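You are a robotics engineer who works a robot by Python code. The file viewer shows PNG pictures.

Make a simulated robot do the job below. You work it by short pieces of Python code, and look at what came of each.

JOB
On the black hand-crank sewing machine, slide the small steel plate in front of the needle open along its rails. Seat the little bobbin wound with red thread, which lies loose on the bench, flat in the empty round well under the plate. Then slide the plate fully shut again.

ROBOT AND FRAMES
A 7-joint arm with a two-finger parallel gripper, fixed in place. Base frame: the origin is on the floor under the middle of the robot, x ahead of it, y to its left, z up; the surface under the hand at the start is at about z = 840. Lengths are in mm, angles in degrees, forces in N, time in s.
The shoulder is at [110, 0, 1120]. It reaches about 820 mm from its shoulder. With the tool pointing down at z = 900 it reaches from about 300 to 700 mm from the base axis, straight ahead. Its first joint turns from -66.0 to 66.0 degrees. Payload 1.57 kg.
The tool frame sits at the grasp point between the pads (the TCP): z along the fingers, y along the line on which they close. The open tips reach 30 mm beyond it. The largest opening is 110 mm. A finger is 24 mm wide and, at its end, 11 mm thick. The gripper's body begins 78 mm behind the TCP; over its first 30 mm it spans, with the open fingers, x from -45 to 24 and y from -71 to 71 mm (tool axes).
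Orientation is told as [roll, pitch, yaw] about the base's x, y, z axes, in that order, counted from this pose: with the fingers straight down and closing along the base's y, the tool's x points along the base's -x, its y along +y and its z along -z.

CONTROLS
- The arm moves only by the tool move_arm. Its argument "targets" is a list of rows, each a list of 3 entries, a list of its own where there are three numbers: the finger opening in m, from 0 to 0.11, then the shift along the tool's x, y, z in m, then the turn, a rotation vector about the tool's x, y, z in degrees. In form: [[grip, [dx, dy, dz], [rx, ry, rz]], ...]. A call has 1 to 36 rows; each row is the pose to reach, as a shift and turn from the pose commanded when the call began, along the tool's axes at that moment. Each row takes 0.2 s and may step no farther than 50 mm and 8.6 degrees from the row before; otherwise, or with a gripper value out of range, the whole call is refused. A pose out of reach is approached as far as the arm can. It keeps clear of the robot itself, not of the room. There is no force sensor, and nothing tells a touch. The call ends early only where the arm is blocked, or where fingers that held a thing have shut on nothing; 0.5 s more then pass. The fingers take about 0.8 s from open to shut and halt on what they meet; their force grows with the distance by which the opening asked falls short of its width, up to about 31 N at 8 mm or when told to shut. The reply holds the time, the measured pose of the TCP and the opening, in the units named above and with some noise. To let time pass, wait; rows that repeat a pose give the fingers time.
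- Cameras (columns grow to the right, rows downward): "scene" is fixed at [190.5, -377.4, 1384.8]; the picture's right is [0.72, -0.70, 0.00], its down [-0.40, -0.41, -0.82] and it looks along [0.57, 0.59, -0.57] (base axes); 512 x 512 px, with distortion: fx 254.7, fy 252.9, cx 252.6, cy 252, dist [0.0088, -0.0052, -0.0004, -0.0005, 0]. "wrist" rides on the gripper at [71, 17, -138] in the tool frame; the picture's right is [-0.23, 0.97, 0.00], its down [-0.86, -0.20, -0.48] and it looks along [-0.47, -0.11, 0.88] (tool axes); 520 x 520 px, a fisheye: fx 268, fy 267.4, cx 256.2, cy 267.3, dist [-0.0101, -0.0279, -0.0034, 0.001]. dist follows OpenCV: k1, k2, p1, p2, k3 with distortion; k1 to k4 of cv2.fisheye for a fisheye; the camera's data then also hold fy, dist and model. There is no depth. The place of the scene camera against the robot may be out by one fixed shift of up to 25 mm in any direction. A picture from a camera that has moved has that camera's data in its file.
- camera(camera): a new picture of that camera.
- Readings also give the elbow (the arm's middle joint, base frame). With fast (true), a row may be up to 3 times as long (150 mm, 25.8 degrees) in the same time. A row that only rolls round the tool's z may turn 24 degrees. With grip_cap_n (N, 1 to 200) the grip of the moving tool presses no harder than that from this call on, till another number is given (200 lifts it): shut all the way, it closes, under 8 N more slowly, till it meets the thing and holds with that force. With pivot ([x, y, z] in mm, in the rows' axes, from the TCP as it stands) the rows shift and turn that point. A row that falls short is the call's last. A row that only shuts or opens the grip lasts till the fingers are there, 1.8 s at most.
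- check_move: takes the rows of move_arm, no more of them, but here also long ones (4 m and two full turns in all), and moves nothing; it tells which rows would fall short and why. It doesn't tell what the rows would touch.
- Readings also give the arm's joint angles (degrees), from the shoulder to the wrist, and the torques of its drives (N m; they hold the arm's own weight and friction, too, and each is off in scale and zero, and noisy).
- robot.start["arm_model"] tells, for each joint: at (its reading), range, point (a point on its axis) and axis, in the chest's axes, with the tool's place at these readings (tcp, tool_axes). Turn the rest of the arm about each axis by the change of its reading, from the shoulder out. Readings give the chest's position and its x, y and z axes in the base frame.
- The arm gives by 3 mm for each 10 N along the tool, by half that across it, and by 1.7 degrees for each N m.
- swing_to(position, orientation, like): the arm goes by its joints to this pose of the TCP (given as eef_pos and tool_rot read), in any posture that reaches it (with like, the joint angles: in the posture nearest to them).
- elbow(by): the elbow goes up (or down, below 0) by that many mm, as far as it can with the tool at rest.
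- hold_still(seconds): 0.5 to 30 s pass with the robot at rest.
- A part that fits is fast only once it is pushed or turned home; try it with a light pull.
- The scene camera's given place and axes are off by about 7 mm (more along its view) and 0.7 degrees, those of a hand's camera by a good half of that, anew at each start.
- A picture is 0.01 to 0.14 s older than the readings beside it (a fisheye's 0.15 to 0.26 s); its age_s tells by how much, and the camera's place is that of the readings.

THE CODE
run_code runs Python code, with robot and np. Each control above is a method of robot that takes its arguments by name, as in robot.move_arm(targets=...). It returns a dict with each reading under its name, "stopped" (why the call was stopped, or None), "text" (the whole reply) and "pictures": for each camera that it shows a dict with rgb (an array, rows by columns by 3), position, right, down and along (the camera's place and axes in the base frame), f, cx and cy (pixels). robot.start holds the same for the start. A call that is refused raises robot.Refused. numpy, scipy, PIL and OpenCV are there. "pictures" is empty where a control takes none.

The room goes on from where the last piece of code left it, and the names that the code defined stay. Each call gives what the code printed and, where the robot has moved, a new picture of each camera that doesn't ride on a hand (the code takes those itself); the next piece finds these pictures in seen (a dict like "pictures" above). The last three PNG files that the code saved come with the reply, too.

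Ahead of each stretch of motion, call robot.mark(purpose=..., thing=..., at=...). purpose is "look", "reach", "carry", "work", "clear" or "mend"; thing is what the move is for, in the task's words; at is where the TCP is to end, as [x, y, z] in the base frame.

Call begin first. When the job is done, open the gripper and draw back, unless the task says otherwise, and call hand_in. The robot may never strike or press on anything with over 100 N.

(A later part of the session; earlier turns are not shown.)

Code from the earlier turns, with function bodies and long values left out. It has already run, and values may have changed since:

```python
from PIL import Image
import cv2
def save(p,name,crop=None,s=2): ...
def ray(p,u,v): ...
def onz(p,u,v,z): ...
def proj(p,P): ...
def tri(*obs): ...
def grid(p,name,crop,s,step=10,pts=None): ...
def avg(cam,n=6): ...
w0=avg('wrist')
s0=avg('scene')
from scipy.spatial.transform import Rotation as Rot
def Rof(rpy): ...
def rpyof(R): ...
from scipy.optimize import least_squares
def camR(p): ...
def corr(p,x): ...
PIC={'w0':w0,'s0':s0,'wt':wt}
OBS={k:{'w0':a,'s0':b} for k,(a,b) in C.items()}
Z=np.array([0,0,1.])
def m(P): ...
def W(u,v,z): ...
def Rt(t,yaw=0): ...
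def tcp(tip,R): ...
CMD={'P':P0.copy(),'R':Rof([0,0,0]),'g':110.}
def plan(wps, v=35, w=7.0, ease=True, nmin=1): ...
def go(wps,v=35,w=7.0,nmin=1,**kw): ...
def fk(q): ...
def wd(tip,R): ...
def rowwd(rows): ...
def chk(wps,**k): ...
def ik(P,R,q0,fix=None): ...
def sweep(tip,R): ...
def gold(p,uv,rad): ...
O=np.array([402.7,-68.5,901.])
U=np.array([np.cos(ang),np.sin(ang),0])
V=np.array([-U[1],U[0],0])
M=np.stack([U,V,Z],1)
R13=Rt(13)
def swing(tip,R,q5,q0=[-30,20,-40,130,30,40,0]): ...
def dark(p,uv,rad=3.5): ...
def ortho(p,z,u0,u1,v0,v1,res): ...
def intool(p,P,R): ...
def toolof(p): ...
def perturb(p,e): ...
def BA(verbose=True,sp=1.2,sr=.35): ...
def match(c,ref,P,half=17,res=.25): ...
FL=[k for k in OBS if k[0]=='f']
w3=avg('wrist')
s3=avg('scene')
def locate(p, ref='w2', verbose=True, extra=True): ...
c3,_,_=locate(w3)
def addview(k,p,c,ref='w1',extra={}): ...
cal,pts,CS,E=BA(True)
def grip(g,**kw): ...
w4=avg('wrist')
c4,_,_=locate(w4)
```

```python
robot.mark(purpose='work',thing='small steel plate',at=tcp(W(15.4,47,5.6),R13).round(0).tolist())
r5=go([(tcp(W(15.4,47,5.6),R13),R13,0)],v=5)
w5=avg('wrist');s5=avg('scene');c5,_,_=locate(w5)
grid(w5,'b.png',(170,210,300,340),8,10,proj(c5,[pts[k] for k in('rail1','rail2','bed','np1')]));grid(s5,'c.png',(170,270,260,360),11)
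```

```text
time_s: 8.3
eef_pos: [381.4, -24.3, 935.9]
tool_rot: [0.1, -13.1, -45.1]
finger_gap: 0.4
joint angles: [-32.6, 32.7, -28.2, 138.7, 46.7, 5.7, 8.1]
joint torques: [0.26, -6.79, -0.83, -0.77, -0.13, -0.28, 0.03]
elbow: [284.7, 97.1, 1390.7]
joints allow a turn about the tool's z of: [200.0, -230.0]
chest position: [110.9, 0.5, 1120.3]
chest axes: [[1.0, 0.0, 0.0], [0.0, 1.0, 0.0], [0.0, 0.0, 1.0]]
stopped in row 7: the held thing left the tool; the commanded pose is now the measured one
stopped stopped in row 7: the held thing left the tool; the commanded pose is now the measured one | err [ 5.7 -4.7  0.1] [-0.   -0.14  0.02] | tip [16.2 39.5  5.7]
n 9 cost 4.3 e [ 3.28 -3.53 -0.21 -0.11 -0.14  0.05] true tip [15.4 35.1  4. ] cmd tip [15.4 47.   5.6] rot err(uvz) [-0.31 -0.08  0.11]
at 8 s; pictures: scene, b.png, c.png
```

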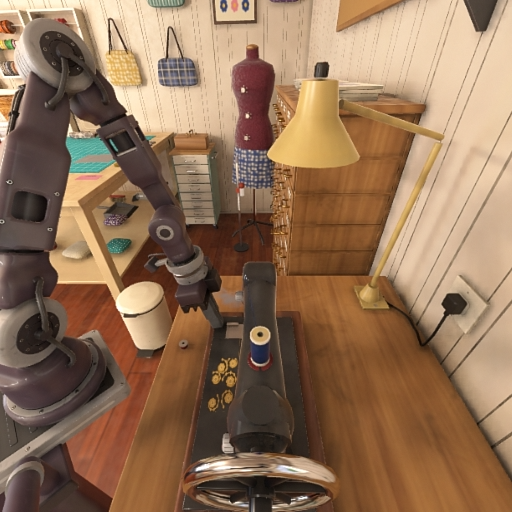

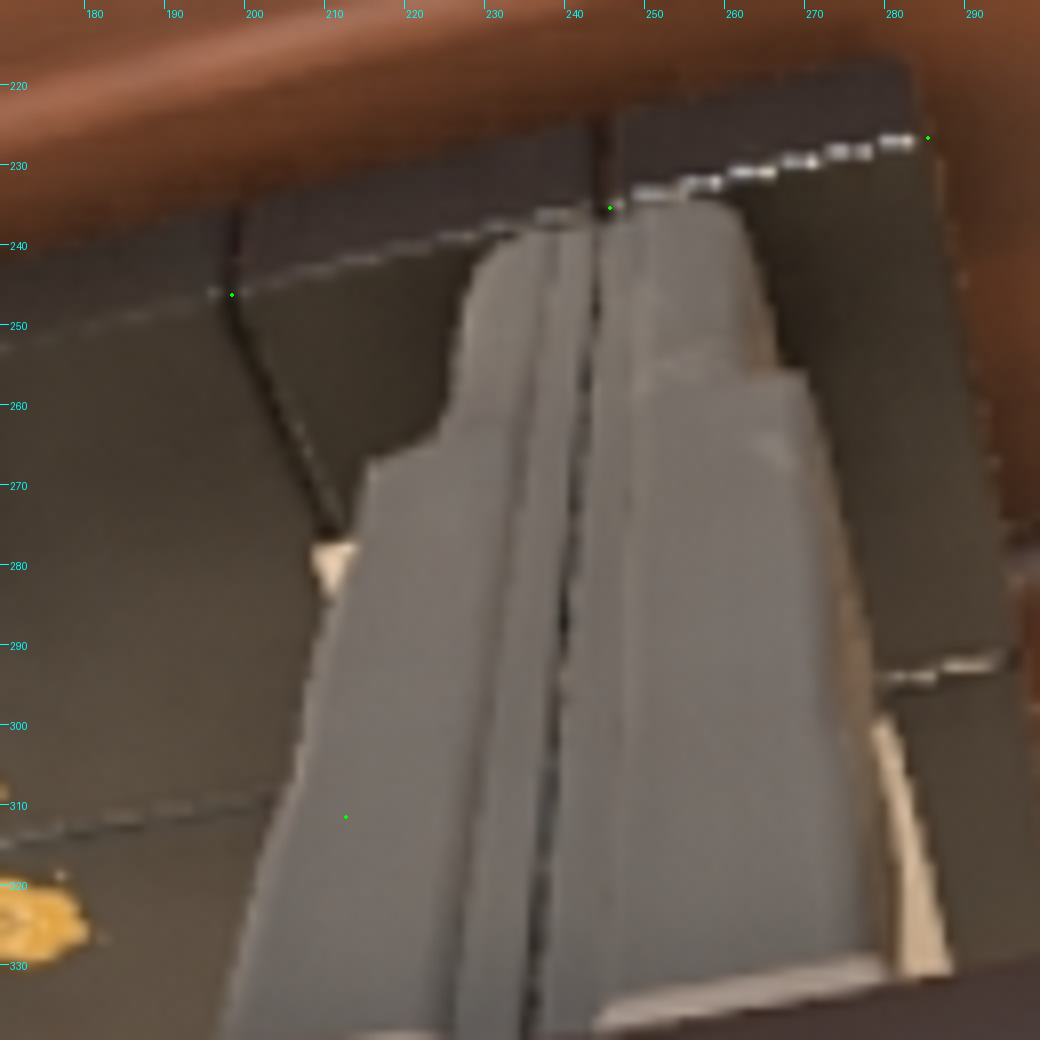

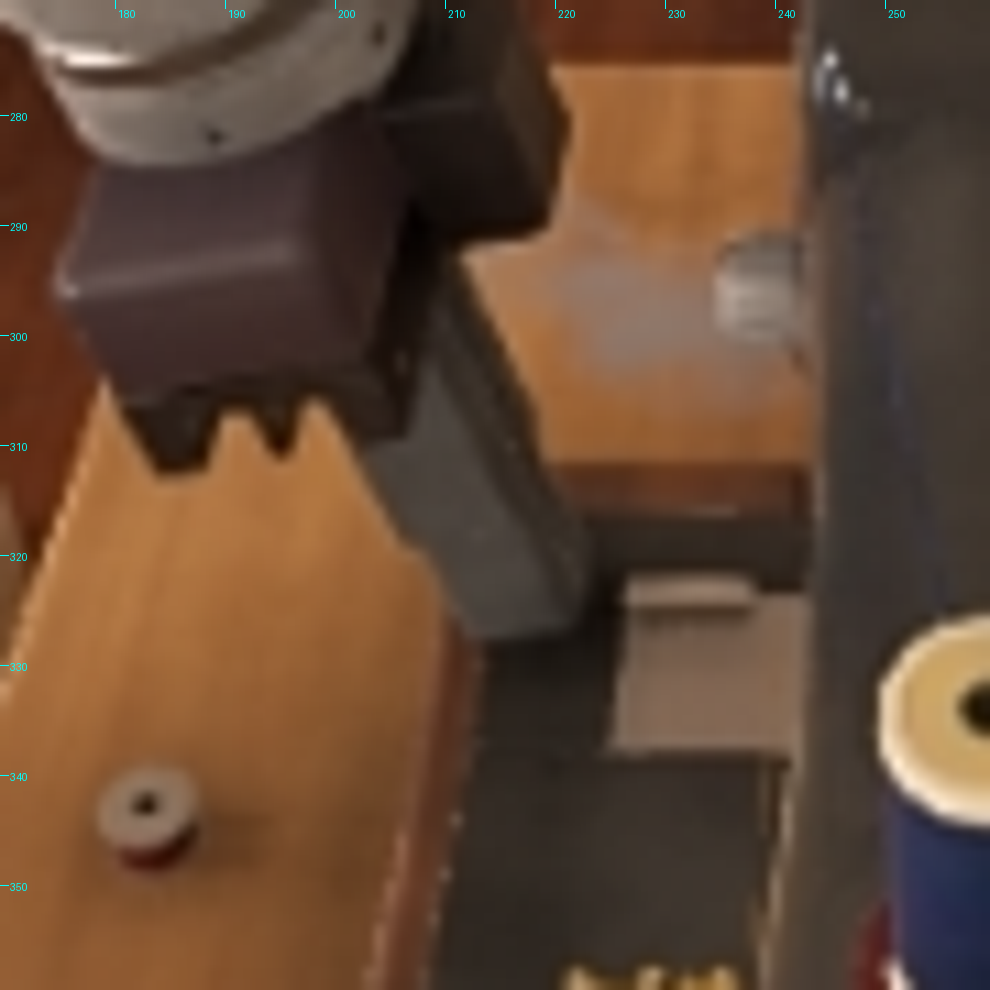

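```python
CMD.update(P=np.array(r5['eef_pos']),R=Rof(r5['tool_rot']))
w5b=avg('wrist');print(w5b['age_s'],w5b['position'],w5['position']);c5,_,_=locate(w5b)
ims=[ortho(c,1.35,-80,80,-50,60,1/3.2) for c in [CS['w0'],CS['w1'],CS['w2'],CS['w3'],c5,CS['s0']]]
im=np.vstack([np.hstack(ims[i:i+2]) for i in(0,2,4)])
Image.fromarray((255*(im/255.)**.6).astype(np.uint8)).save('a.png')
```

```text
0.192 [ 320.6   58.8 1054.6] [ 320.6   58.8 1054.6]
n 9 cost 4.3 e [ 3.28 -3.52 -0.23 -0.12 -0.14  0.05] true tip [15.4 35.1  4. ] cmd tip [16.2 39.5  5.7] rot err(uvz) [-0.22  0.02  0.09]
at 8 s; pictures: a.png
```

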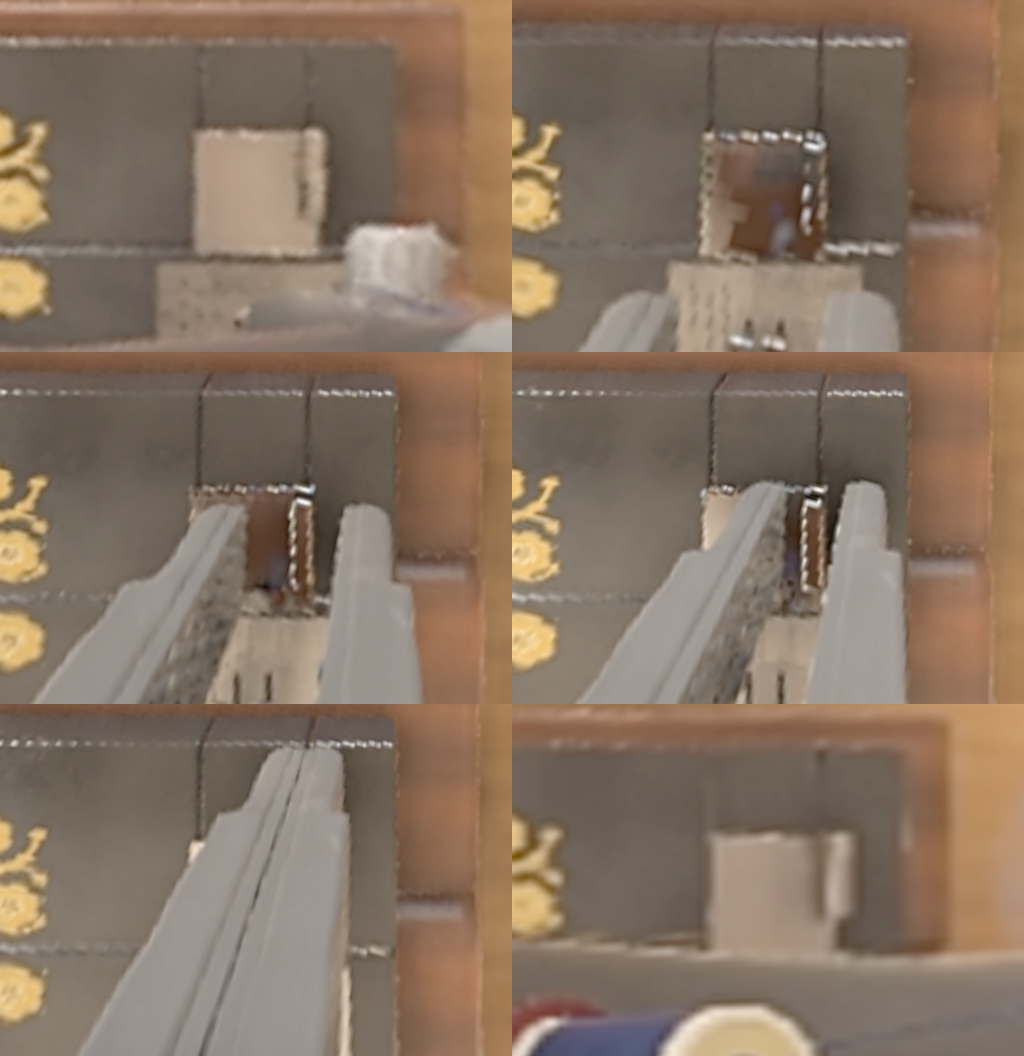

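```python
robot.mark(purpose='mend',thing='small steel plate',at=tcp(W(15.4,13,6),R13).round(0).tolist())
grip(17)
go([(tcp(W(15.4,13,6),R13),R13,17)],v=9)
r6=grip(0,grip_cap_n=12)
robot.mark(purpose='work',thing='small steel plate',at=tcp(W(50,13,6),R13).round(0).tolist())
r7=go([(tcp(W(20.4,13,6),R13),R13,0)],v=2.6)
w7=avg('wrist');s7=avg('scene');c7,_,_=locate(w7)
grid(w7,'b.png',(170,190,300,320),8,10,proj(c7,[pts[k] for k in('rib','rail1','rail2','bed','pl1')]));grid(s7,'c.png',(170,270,260,360),11)
```

```text
time_s: 9.1
eef_pos: [381.3, -24.2, 935.9]
tool_rot: [0.1, -13.1, -45.1]
finger_gap: 17.2
joint angles: [-32.6, 32.7, -28.2, 138.7, 46.7, 5.7, 8.1]
joint torques: [0.22, -6.38, -0.99, -1.05, -0.2, -0.22, 0.02]
elbow: [284.7, 97.1, 1390.7]
joints allow a turn about the tool's z of: [200.0, -230.0]
chest position: [110.9, 0.5, 1120.3]
chest axes: [[1.0, 0.0, 0.0], [0.0, 1.0, 0.0], [0.0, 0.0, 1.0]]
time_s: 10.4
eef_pos: [397.8, -43.7, 936.2]
tool_rot: [0.1, -13.0, -45.1]
finger_gap: 17.2
joint angles: [-28.2, 33.8, -28.8, 135.0, 44.0, 8.1, 6.6]
joint torques: [0.42, -6.41, -0.81, -0.98, -0.16, -0.3, 0.0]
elbow: [297.9, 82.9, 1385.5]
joints allow a turn about the tool's z of: [200.0, -240.0]
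chest position: [110.9, 0.5, 1120.3]
chest axes: [[1.0, 0.0, 0.0], [0.0, 1.0, 0.0], [0.0, 0.0, 1.0]]
stopped None | err [-1.9 -0.1 -0. ] [ 0.07 -0.07  0.02] | tip [14.1 14.3  6. ]
time_s: 12.1
eef_pos: [397.7, -43.7, 936.2]
tool_rot: [0.1, -13.0, -45.1]
finger_gap: 5.5
joint angles: [-28.2, 33.8, -28.8, 135.1, 44.0, 8.1, 6.6]
joint torques: [0.12, -6.67, -1.24, -1.13, -0.21, -0.25, 0.04]
elbow: [297.9, 82.9, 1385.5]
joints allow a turn about the tool's z of: [200.0, -240.0]
chest position: [110.9, 0.5, 1120.3]
chest axes: [[1.0, 0.0, 0.0], [0.0, 1.0, 0.0], [0.0, 0.0, 1.0]]
time_s: 12.8
eef_pos: [398.0, -43.4, 936.1]
tool_rot: [-0.6, -13.1, -45.2]
finger_gap: 5.4
joint angles: [-30.1, 34.6, -30.7, 134.5, 43.4, 9.2, 7.9]
joint torques: [-3.07, -7.74, 2.53, -5.41, 0.27, -0.05, 0.04]
elbow: [296.9, 91.0, 1382.3]
joints allow a turn about the tool's z of: [200.0, -250.0]
chest position: [110.7, 0.3, 1120.3]
chest axes: [[1.0, 0.0, 0.0002], [0.0, 1.0, 0.0002], [-0.0002, -0.0002, 1.0]]
stopped None | err [-5.2 -3.3 -0.1] [-0.48  0.34 -0.24] | tip [14.1 14.3  5.9]
n 9 cost 1.2 e [ 1.47 -1.02 -0.22  0.19 -0.35  0.23] true tip [14.7 12.1  4.8] cmd tip [20.4 13.   6. ] rot err(uvz) [-0.24  0.29 -0.05]
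at 13 s; pictures: scene, b.png, c.png
```

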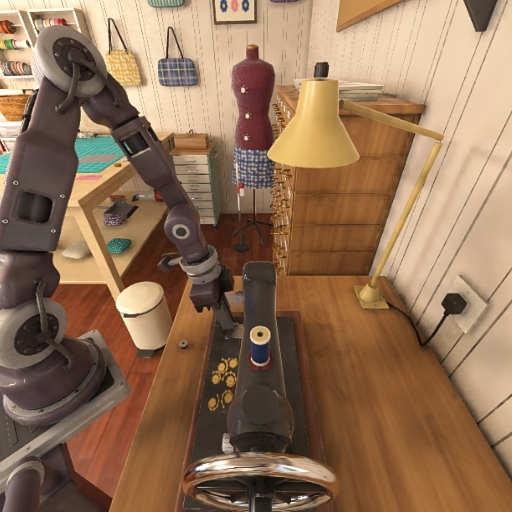

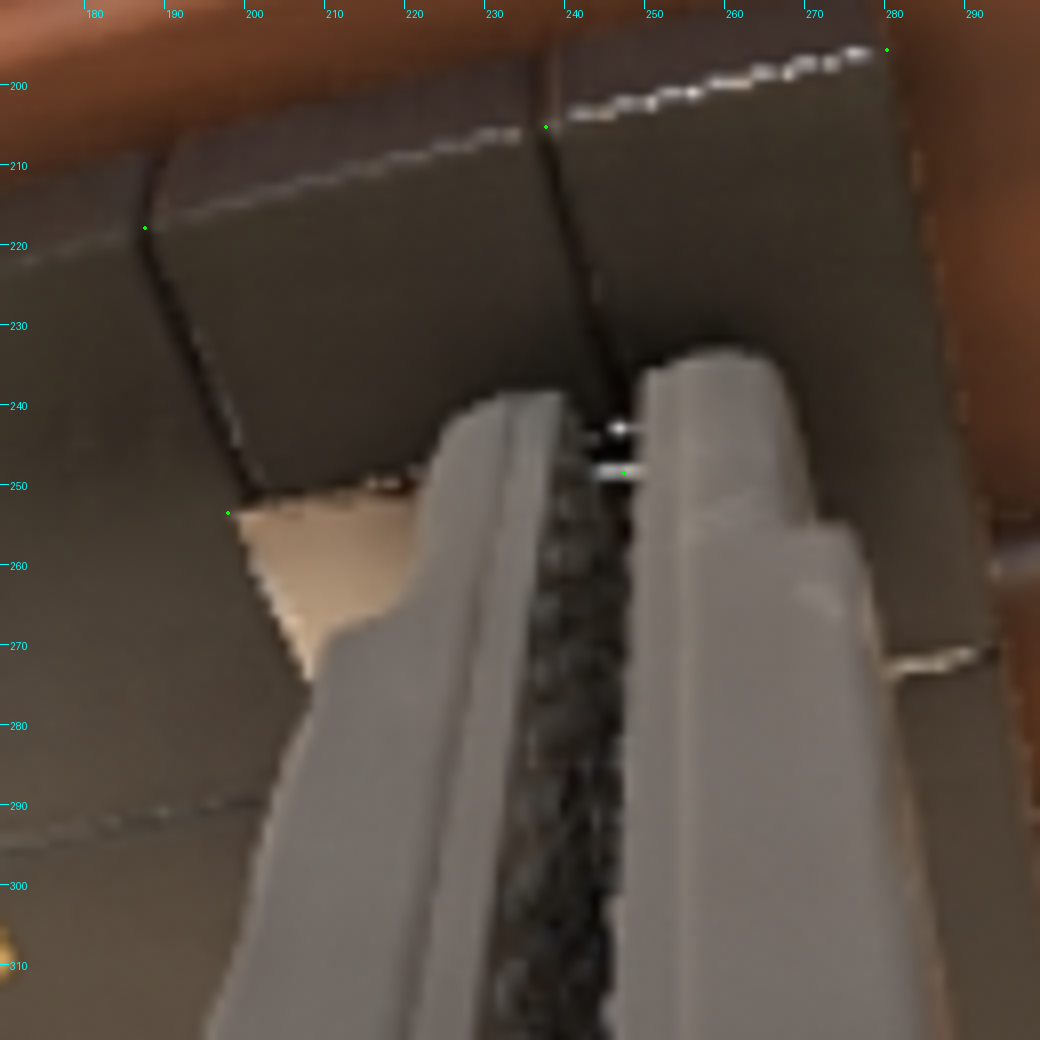

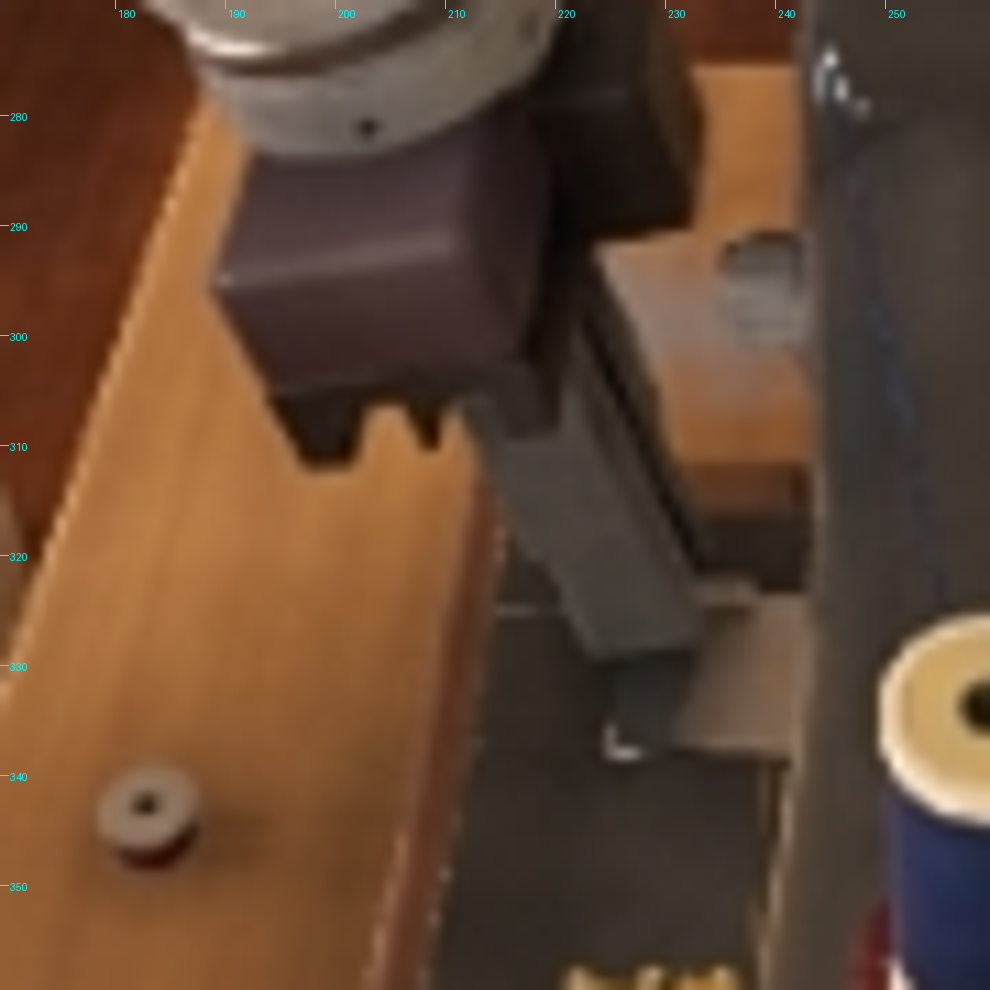

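```python
def force(r,r0):
    q=np.array(r['joint angles']);dt=np.array(r['joint torques'])-np.array(r0['joint torques'])
    def tip(q):
        p,R,_=fk(q);return (p+30*R[:,2])/1000
    J=np.stack([(tip(q+np.eye(7)[i]*.01)-tip(q))/np.radians(.01) for i in range(7)],1)
    return (M.T@np.linalg.lstsq(J.T,dt,rcond=None)[0]).round(1)
print(force(r7,r6))
robot.mark(purpose='work',thing='small steel plate',at=tcp(W(-19,13,6),R13).round(0).tolist())
r8=go([(tcp(W(9.4,13,6.3),R13),R13,0)],v=4)
print(force(r8,r6))
w8=avg('wrist');s8=avg('scene');c8,_,_=locate(w8)
grid(w8,'b.png',(170,190,300,320),8,10,proj(c8,[pts[k] for k in('rib','rail1','rail2','bed','pl1')]))
```

```text
[12.7  0.7 -6.5]
time_s: 13.8
eef_pos: [394.6, -47.2, 935.8]
tool_rot: [0.3, -13.2, -45.0]
finger_gap: 5.4
joint angles: [-26.5, 33.2, -27.5, 136.0, 44.2, 6.9, 5.5]
joint torques: [0.41, -6.7, -1.42, -1.22, -0.27, -0.22, 0.03]
elbow: [300.6, 81.6, 1384.6]
joints allow a turn about the tool's z of: [210.0, -240.0]
chest position: [110.9, 0.5, 1120.3]
chest axes: [[1.0, 0.0, 0.0], [0.0, 1.0, 0.0], [0.0, 0.0, 1.0]]
stopped None | err [-0.8  0.7 -0.7] [ 0.06 -0.35  0.17] | tip [ 9.5 14.   5.6]
[-0.3 -0.4  0.2]
n 9 cost 0.9 e [ 1.74  0.03 -0.03 -0.07 -0.25  0.2 ] true tip [10.6 12.1  4.8] cmd tip [ 9.4 13.   6.3] rot err(uvz) [-0.37 -0.24  0.2 ]
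at 14 s; pictures: scene, b.png
```

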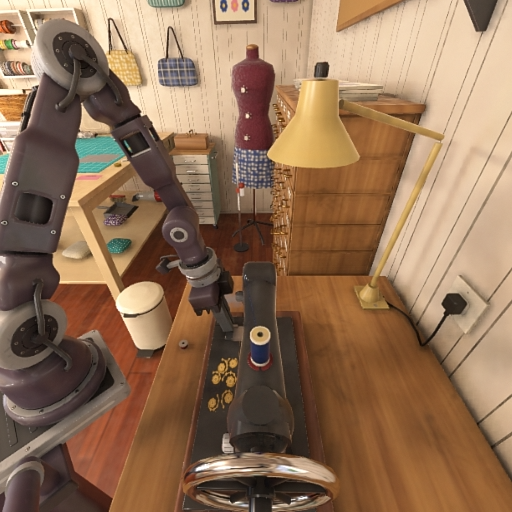

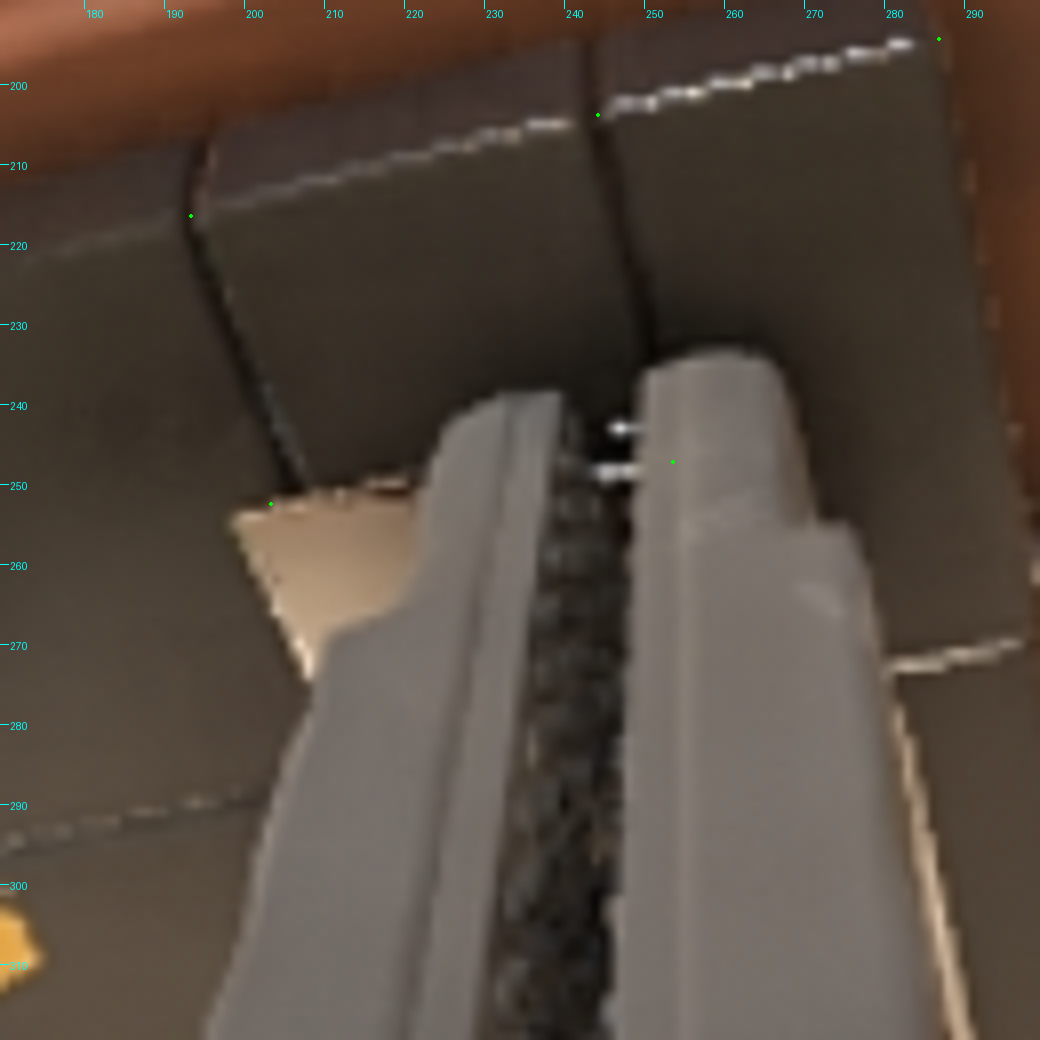

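```python
robot.mark(purpose='work',thing='small steel plate',at=tcp(W(-23,13,6.3),R13).round(0).tolist())
r9=go([(tcp(W(-23,13.3,6.3),R13),R13,0)],v=6)
print(force(r9,r6))
w9=avg('wrist');s9=avg('scene');c9,_,_=locate(w9)
grid(w9,'b.png',(190,180,330,320),7,10,proj(c9,[pts[k] for k in('rib','rail1','rail2','bed','pl1')]));grid(s9,'c.png',(170,270,260,360),11)
```

```text
time_s: 15.5
eef_pos: [371.3, -69.9, 936.0]
tool_rot: [0.2, -13.1, -45.0]
finger_gap: 5.4
joint angles: [-15.9, 30.2, -20.3, 140.6, 44.2, 1.6, 0.0]
joint torques: [0.45, -7.68, -1.56, -1.72, -0.3, -0.85, 0.03]
elbow: [294.9, 44.8, 1395.6]
joints allow a turn about the tool's z of: [220.0, -210.0]
chest position: [110.9, 0.5, 1120.3]
chest axes: [[1.0, 0.0, 0.0], [0.0, 1.0, 0.0], [0.0, 0.0, 1.0]]
stopped None | err [-1.   0.6 -0.5] [ 0.07 -0.21  0.15] | tip [-23.1  14.4   5.8]
[-0.1 -1.   3.7]
n 9 cost 17.8 e [ 2.84  0.9  -0.6  -0.03 -0.18  0.2 ] true tip [-20.1  12.3   4.9] cmd tip [-23.   13.3   6.3] rot err(uvz) [-0.17 -0.19  0.17]
at 16 s; pictures: scene, b.png, c.png
```

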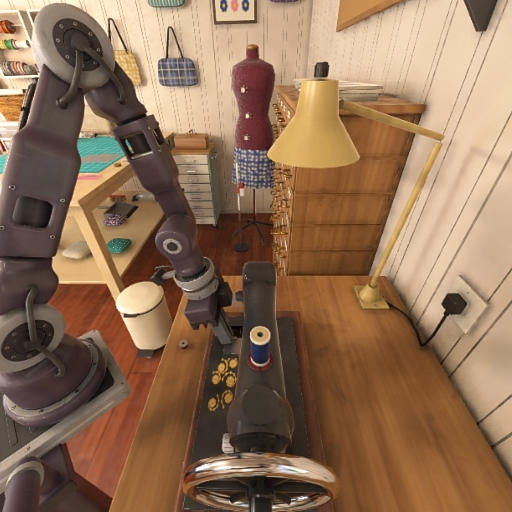

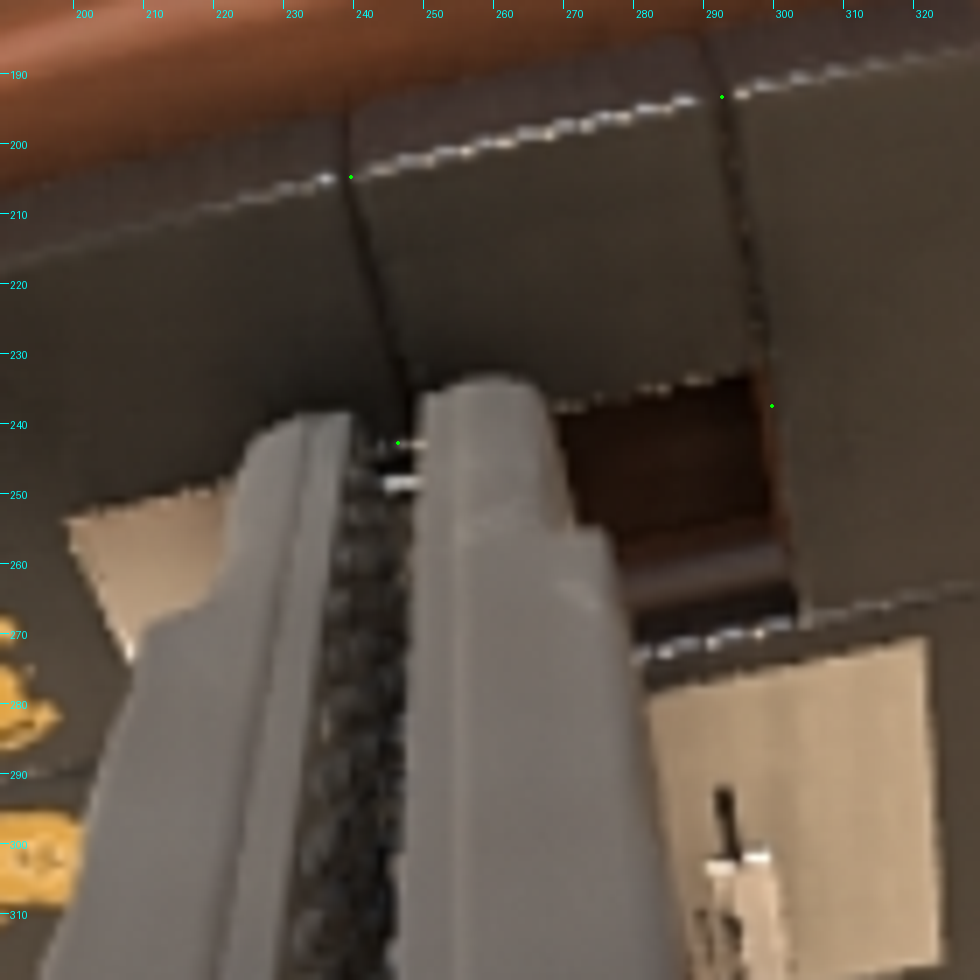

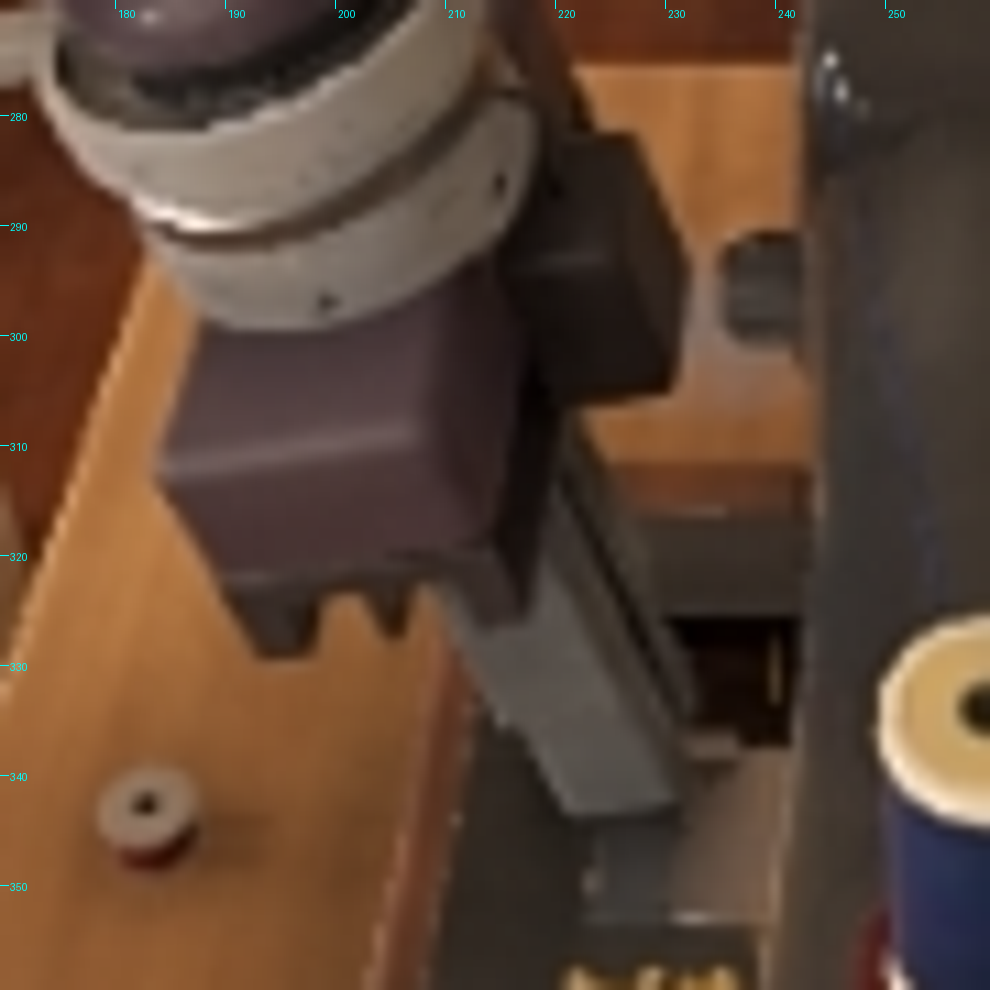

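```python
robot.mark(purpose='work',thing='small steel plate',at=tcp(W(-29,13,6.3),R13).round(0).tolist())
r10=go([(tcp(W(-29,13.3,6.0),R13),R13,0)],v=3.1)
print(force(r10,r6))
w10=avg('wrist');s10=avg('scene');c10,_,_=locate(w10)
def bright(p,g=.55):
    q=dict(p);q['rgb']=(255*(p['rgb']/255.)**g).astype(np.uint8);return q
grid(bright(w10),'b.png',(230,200,340,310),9,10,proj(c10,[pts[k] for k in('rail1','rail2','bed')]));grid(bright(s10),'c.png',(200,300,260,360),16)
```

```text
time_s: 16.2
eef_pos: [368.7, -74.0, 936.2]
tool_rot: [0.3, -13.1, -45.0]
finger_gap: 5.4
joint angles: [-13.5, 29.7, -18.5, 141.6, 44.1, 0.4, -1.0]
joint torques: [0.3, -6.13, -1.12, -0.96, -0.17, -0.25, 0.03]
elbow: [294.2, 37.0, 1402.2]
joints allow a turn about the tool's z of: [220.0, -200.0]
chest position: [110.9, 0.5, 1120.3]
chest axes: [[1.0, 0.0, 0.0], [0.0, 1.0, 0.0], [0.0, 0.0, 1.0]]
stopped None | err [ 0.7  0.8 -0. ] [ 0.14 -0.28  0.17] | tip [-27.8  13.3   6. ]
[-0.2 -0.3 -2.3]
n 8 cost 1.7 e [ 2.18 -0.18 -0.02 -0.08 -0.25  0.09] true tip [-26.9  12.2   5. ] cmd tip [-29.   13.3   6. ] rot err(uvz) [-0.26 -0.24  0.12]
at 16 s; pictures: scene, b.png, c.png
```

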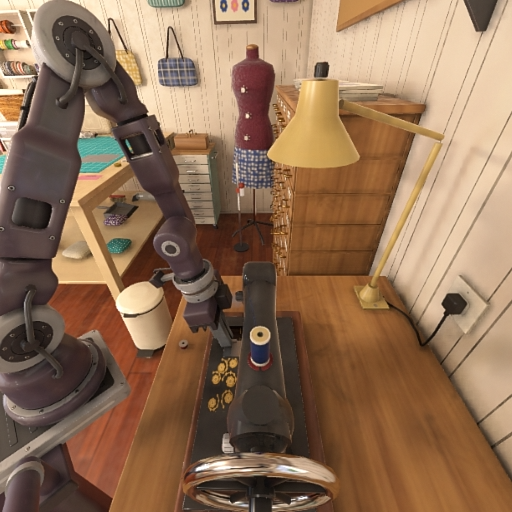

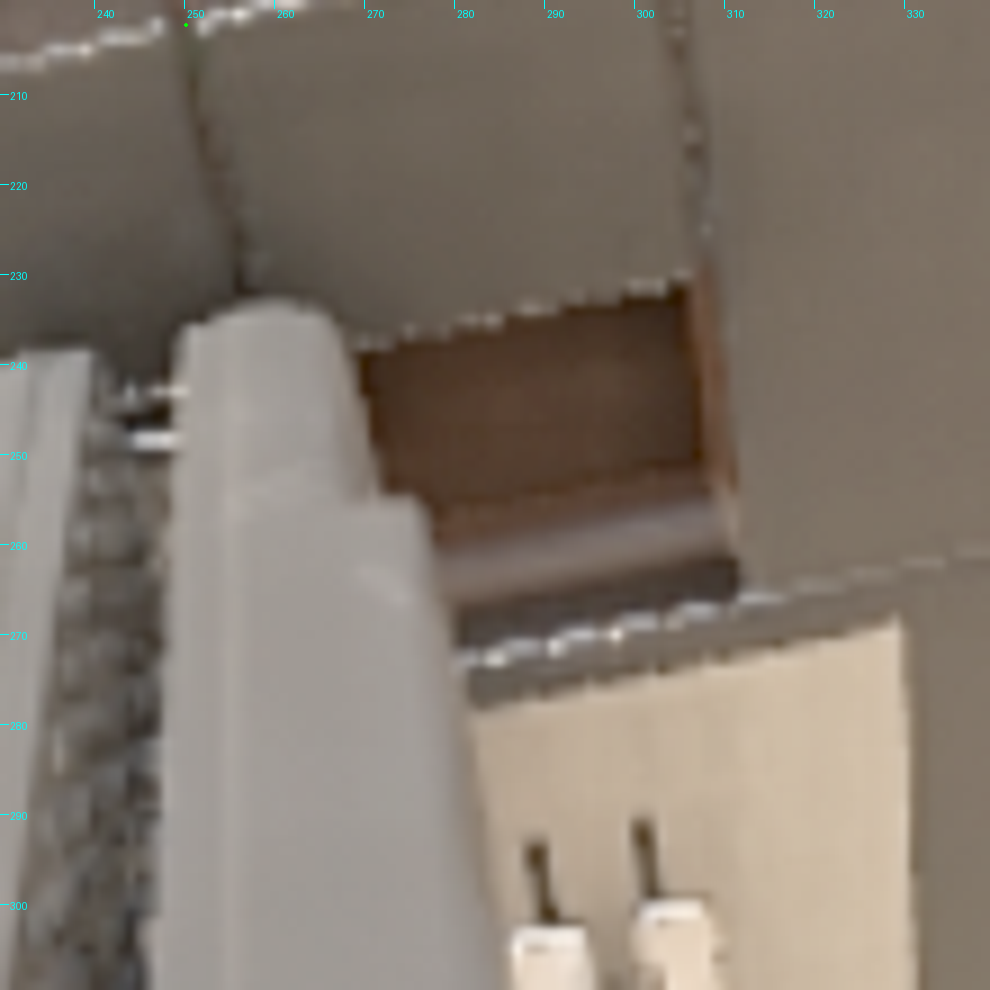

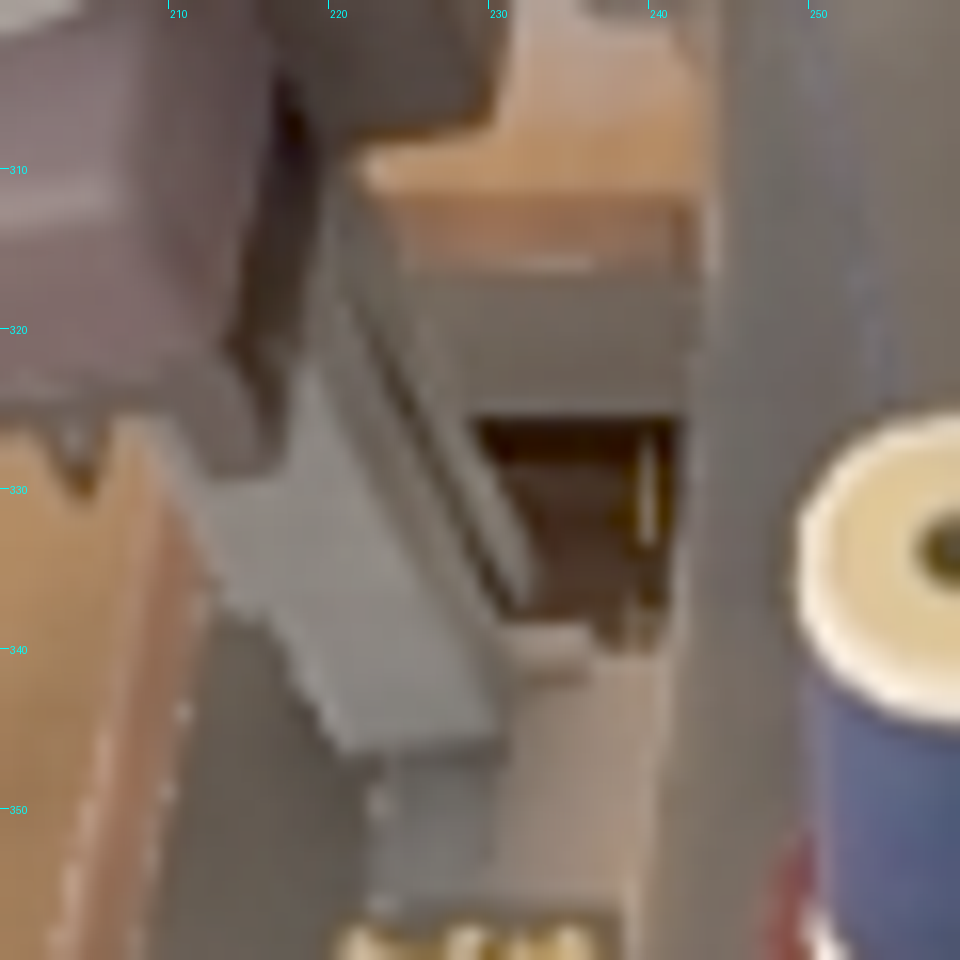

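```python
def onv(p,u,v,V0):
    o,d=ray(p,u,v);return o+d*((O+V0*V-o)@V)/(d@V)
for uv in [(308.5,229.5),(312.5,266),(280,273),(270,238)]: print(m(onz(c10,*uv,902.35)))
for uv in [(295,269),(295,264.5),(295,253.5),(307.5,250.7)]: print(m(onv(c10,*uv,-16.5)))
# bobbin size
for c in ['w2','w3']:
    u,v,z=M.T@(pts['bob']-O)
    im=ortho(CS[c],z,u-15,u+15,v-15,v+15,.1).astype(float)
    k=(im[...,2]/im[...,0]>.47).astype(np.uint8)
    ct=max(cv2.findContours(k,cv2.RETR_EXTERNAL,cv2.CHAIN_APPROX_NONE)[0],key=len);print(cv2.fitEllipse(ct))
an=np.linspace(0,2*np.pi,24)
def circ(c,r,dz=0): return [c+[r*np.cos(a),r*np.sin(a),dz] for a in an]
grid(bright(s0,.7),'a.png',(171,332,196,357),30,5,proj(CS['s0'],circ(pts['bob'],10.3)+circ(pts['bob'],10.3,-11.5)))
grid(bright(w0,.7),'b.png',(340,105,365,130),30,5,proj(CS['w0'],circ(pts['bob'],10.3)+circ(pts['bob'],10.3,-11.5)))
for yaw in (-35,-45,-55):
    Rb=Rt(21,yaw);Rm=Rt(15,yaw*.75)
    chk([(tcp(W(-33,13,6),R13),R13,17),(tcp(W(-28,22,35),R13),R13,17),(tcp(W(0,80,40),Rm),Rm,30),(tcp(W(4,125,-10),Rb),Rb,36),(tcp(W(4,125,-50),Rb),Rb,36)],v=25,w=6)
    for q5 in (20,40,60): print(ik(tcp(W(4,125,-50),Rb),Rb,[-40,40,-20,140,40,10,60],(4,q5))[0].round(0))
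```

```text
[16.5 17.6  1.4]
[ 16.2 -16.5   1.4]
[ -9.2 -16.6   1.4]
[-10.5  17.3   1.4]
[  2.6 -16.5   0.6]
[  3.5 -16.5  -4.4]
[  5.8 -16.5 -17.5]
[ 16.3 -16.5 -17.7]
((152.45956420898438, 150.163818359375), (205.2800750732422, 211.5992431640625), 74.68766021728516)
((152.17701721191406, 150.8350067138672), (205.0071258544922, 211.41128540039062), 92.96102142333984)
[226, 230, 229, 229, 230, 232, 234, 228, 224, 224, 224, 225]
would fall short: row 9 (row 9: joint 1, 4 at its end (1 is at the shoulder); short by 19.0 mm and 2.0 degrees; another posture of the arm reaches the last pose)
[-59.  50. -22. 146.  20.  -3. 103.]
[-59.  50. -24. 143.  40.   1.  81.]
[-61.  52. -31. 140.  60.   6.  58.]
[226, 230, 230, 231, 233, 236, 240, 243, 240, 237, 240, 239, 240]
every row is in reach
[-57.  50. -23. 143.  20.   4. 110.]
[-59.  51. -28. 139.  40.   9.  88.]
[-65.  56. -40. 136.  60.  17.  65.]
[226, 230, 231, 232, 235, 239, 243, 247, 251, 252, 250, 253, 253, 254]
every row is in reach
[-55.  50. -23. 140.  20.  10. 117.]
[-59.  52. -31. 136.  40.  15.  95.]
[-66.  59. -46. 133.  60.  27.  72.]
at 16 s; pictures: scene, a.png, b.png
```

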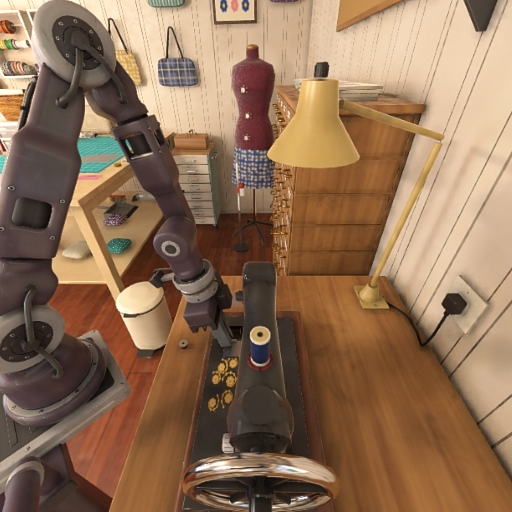

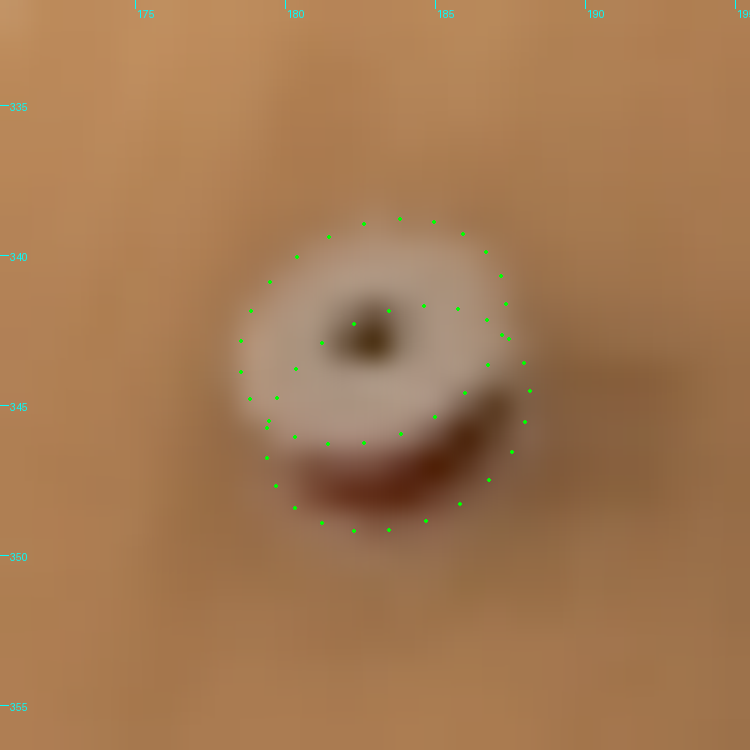

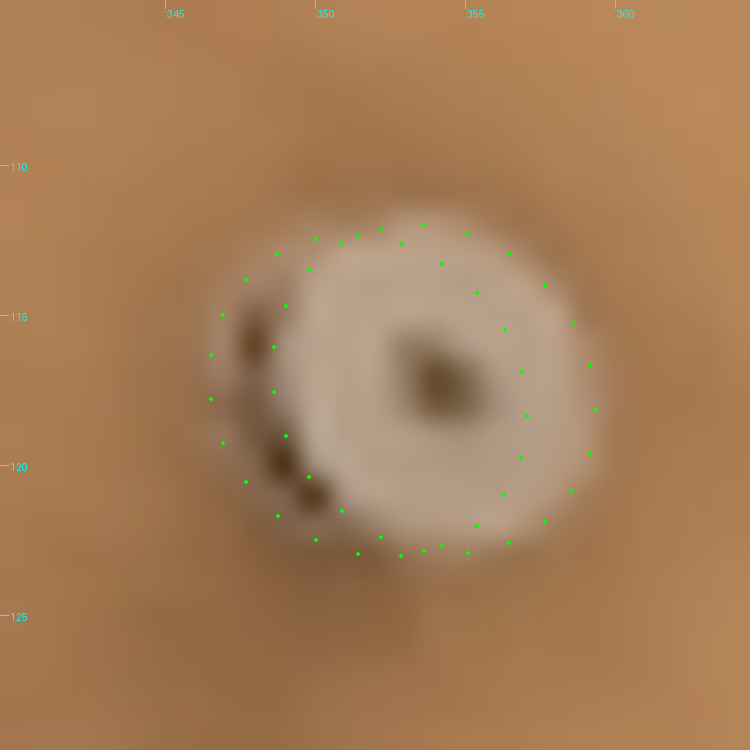

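```python
robot.mark(purpose='work',thing='small steel plate',at=tcp(W(-33,13,6),R13).round(0).tolist())
r11=go([(tcp(W(-33,13.3,6.0),R13),R13,0)],v=4.1)
print(force(r11,r6))
robot.mark(purpose='clear',thing='small steel plate',at=tcp(W(-30,22,35),R13).round(0).tolist())
grip(17)
Rb=Rt(21,-50);Rm=Rt(15,-38)
B=pts['bob']+0.2*U
tipB=B-3.5*Z-3*Rb[:,0]
robot.mark(purpose='reach',thing='bobbin wound with red thread',at=tcp(tipB,Rb).round(0).tolist())
r12=go([(tcp(W(-31,20,32),R13),R13,17),(tcp(W(0,80,40),Rm),Rm,30),(tcp(tipB-22*Rb[:,2],Rb),Rb,34)],v=25,w=6)
r12=robot.hold_still(seconds=0.5);print(r12['text'])
w12=avg('wrist');s12=avg('scene')
save(w12,'a.png');grid(w12,'b.png',(190,200,290,300),10);grid(bright(s12),'c.png',(160,290,260,370),11)
```

```text
time_s: 16.7
eef_pos: [366.6, -76.9, 936.2]
tool_rot: [0.4, -13.0, -44.8]
finger_gap: 5.4
joint angles: [-11.7, 29.3, -17.0, 142.0, 44.0, -0.4, -1.6]
joint torques: [1.88, -6.01, -2.63, 0.7, -0.26, -0.77, 0.03]
elbow: [292.4, 28.1, 1401.3]
joints allow a turn about the tool's z of: [220.0, -200.0]
chest position: [111.0, 0.6, 1120.3]
chest axes: [[1.0, 0.0, -0.0001], [0.0, 1.0, -0.0001], [0.0001, 0.0001, 1.0]]
stopped None | err [ 1.4  0.7 -0. ] [ 0.28 -0.28  0.39] | tip [-31.3  12.8   6. ]
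[-5.8 -0.6  1. ]
time_s: 17.5
eef_pos: [364.5, -78.5, 937.2]
tool_rot: [0.0, -13.1, -44.7]
finger_gap: 17.6
joint angles: [-12.1, 29.4, -17.7, 142.1, 43.7, -0.2, -1.6]
joint torques: [-0.04, -5.89, -0.8, -1.1, -0.1, -0.16, 0.08]
elbow: [294.0, 30.9, 1399.7]
joints allow a turn about the tool's z of: [220.0, -200.0]
chest position: [110.9, 0.5, 1120.3]
chest axes: [[1.0, 0.0, 0.0], [0.0, 1.0, 0.0], [0.0, 0.0, 1.0]]
time_s: 20.4
eef_pos: [317.4, 38.0, 897.6]
tool_rot: [0.1, -21.2, -95.2]
finger_gap: 33.5
joint angles: [-64.0, 49.6, -35.4, 137.6, 38.5, 16.8, 92.5]
joint torques: [0.53, -7.28, -1.74, 0.32, -0.3, 0.04, -0.01]
elbow: [240.5, 235.1, 1321.6]
joints allow a turn about the tool's z of: [80.0, -320.0]
chest position: [110.9, 0.5, 1120.3]
chest axes: [[1.0, 0.0, 0.0], [0.0, 1.0, 0.0], [0.0, 0.0, 1.0]]
stopped None | err [-1.6 -0.7 -1.4] [-0.21 -0.07 -0.06] | tip [  6.5 128.6 -31.4]
time_s: 20.9
eef_pos: [317.6, 38.0, 897.9]
tool_rot: [0.1, -20.8, -95.1]
finger_gap: 33.5
joint angles: [-63.8, 49.4, -35.2, 137.7, 38.5, 16.6, 92.3]
joint torques: [0.36, -7.32, -1.72, 0.17, -0.29, 0.01, -0.01]
elbow: [242.9, 233.8, 1321.9]
chest position: [110.9, 0.5, 1120.3]
chest axes: [[1.0, 0.0, 0.0], [0.0, 1.0, 0.0], [0.0, 0.0, 1.0]]
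at 21 s; pictures: scene, a.png, b.png, c.png
```

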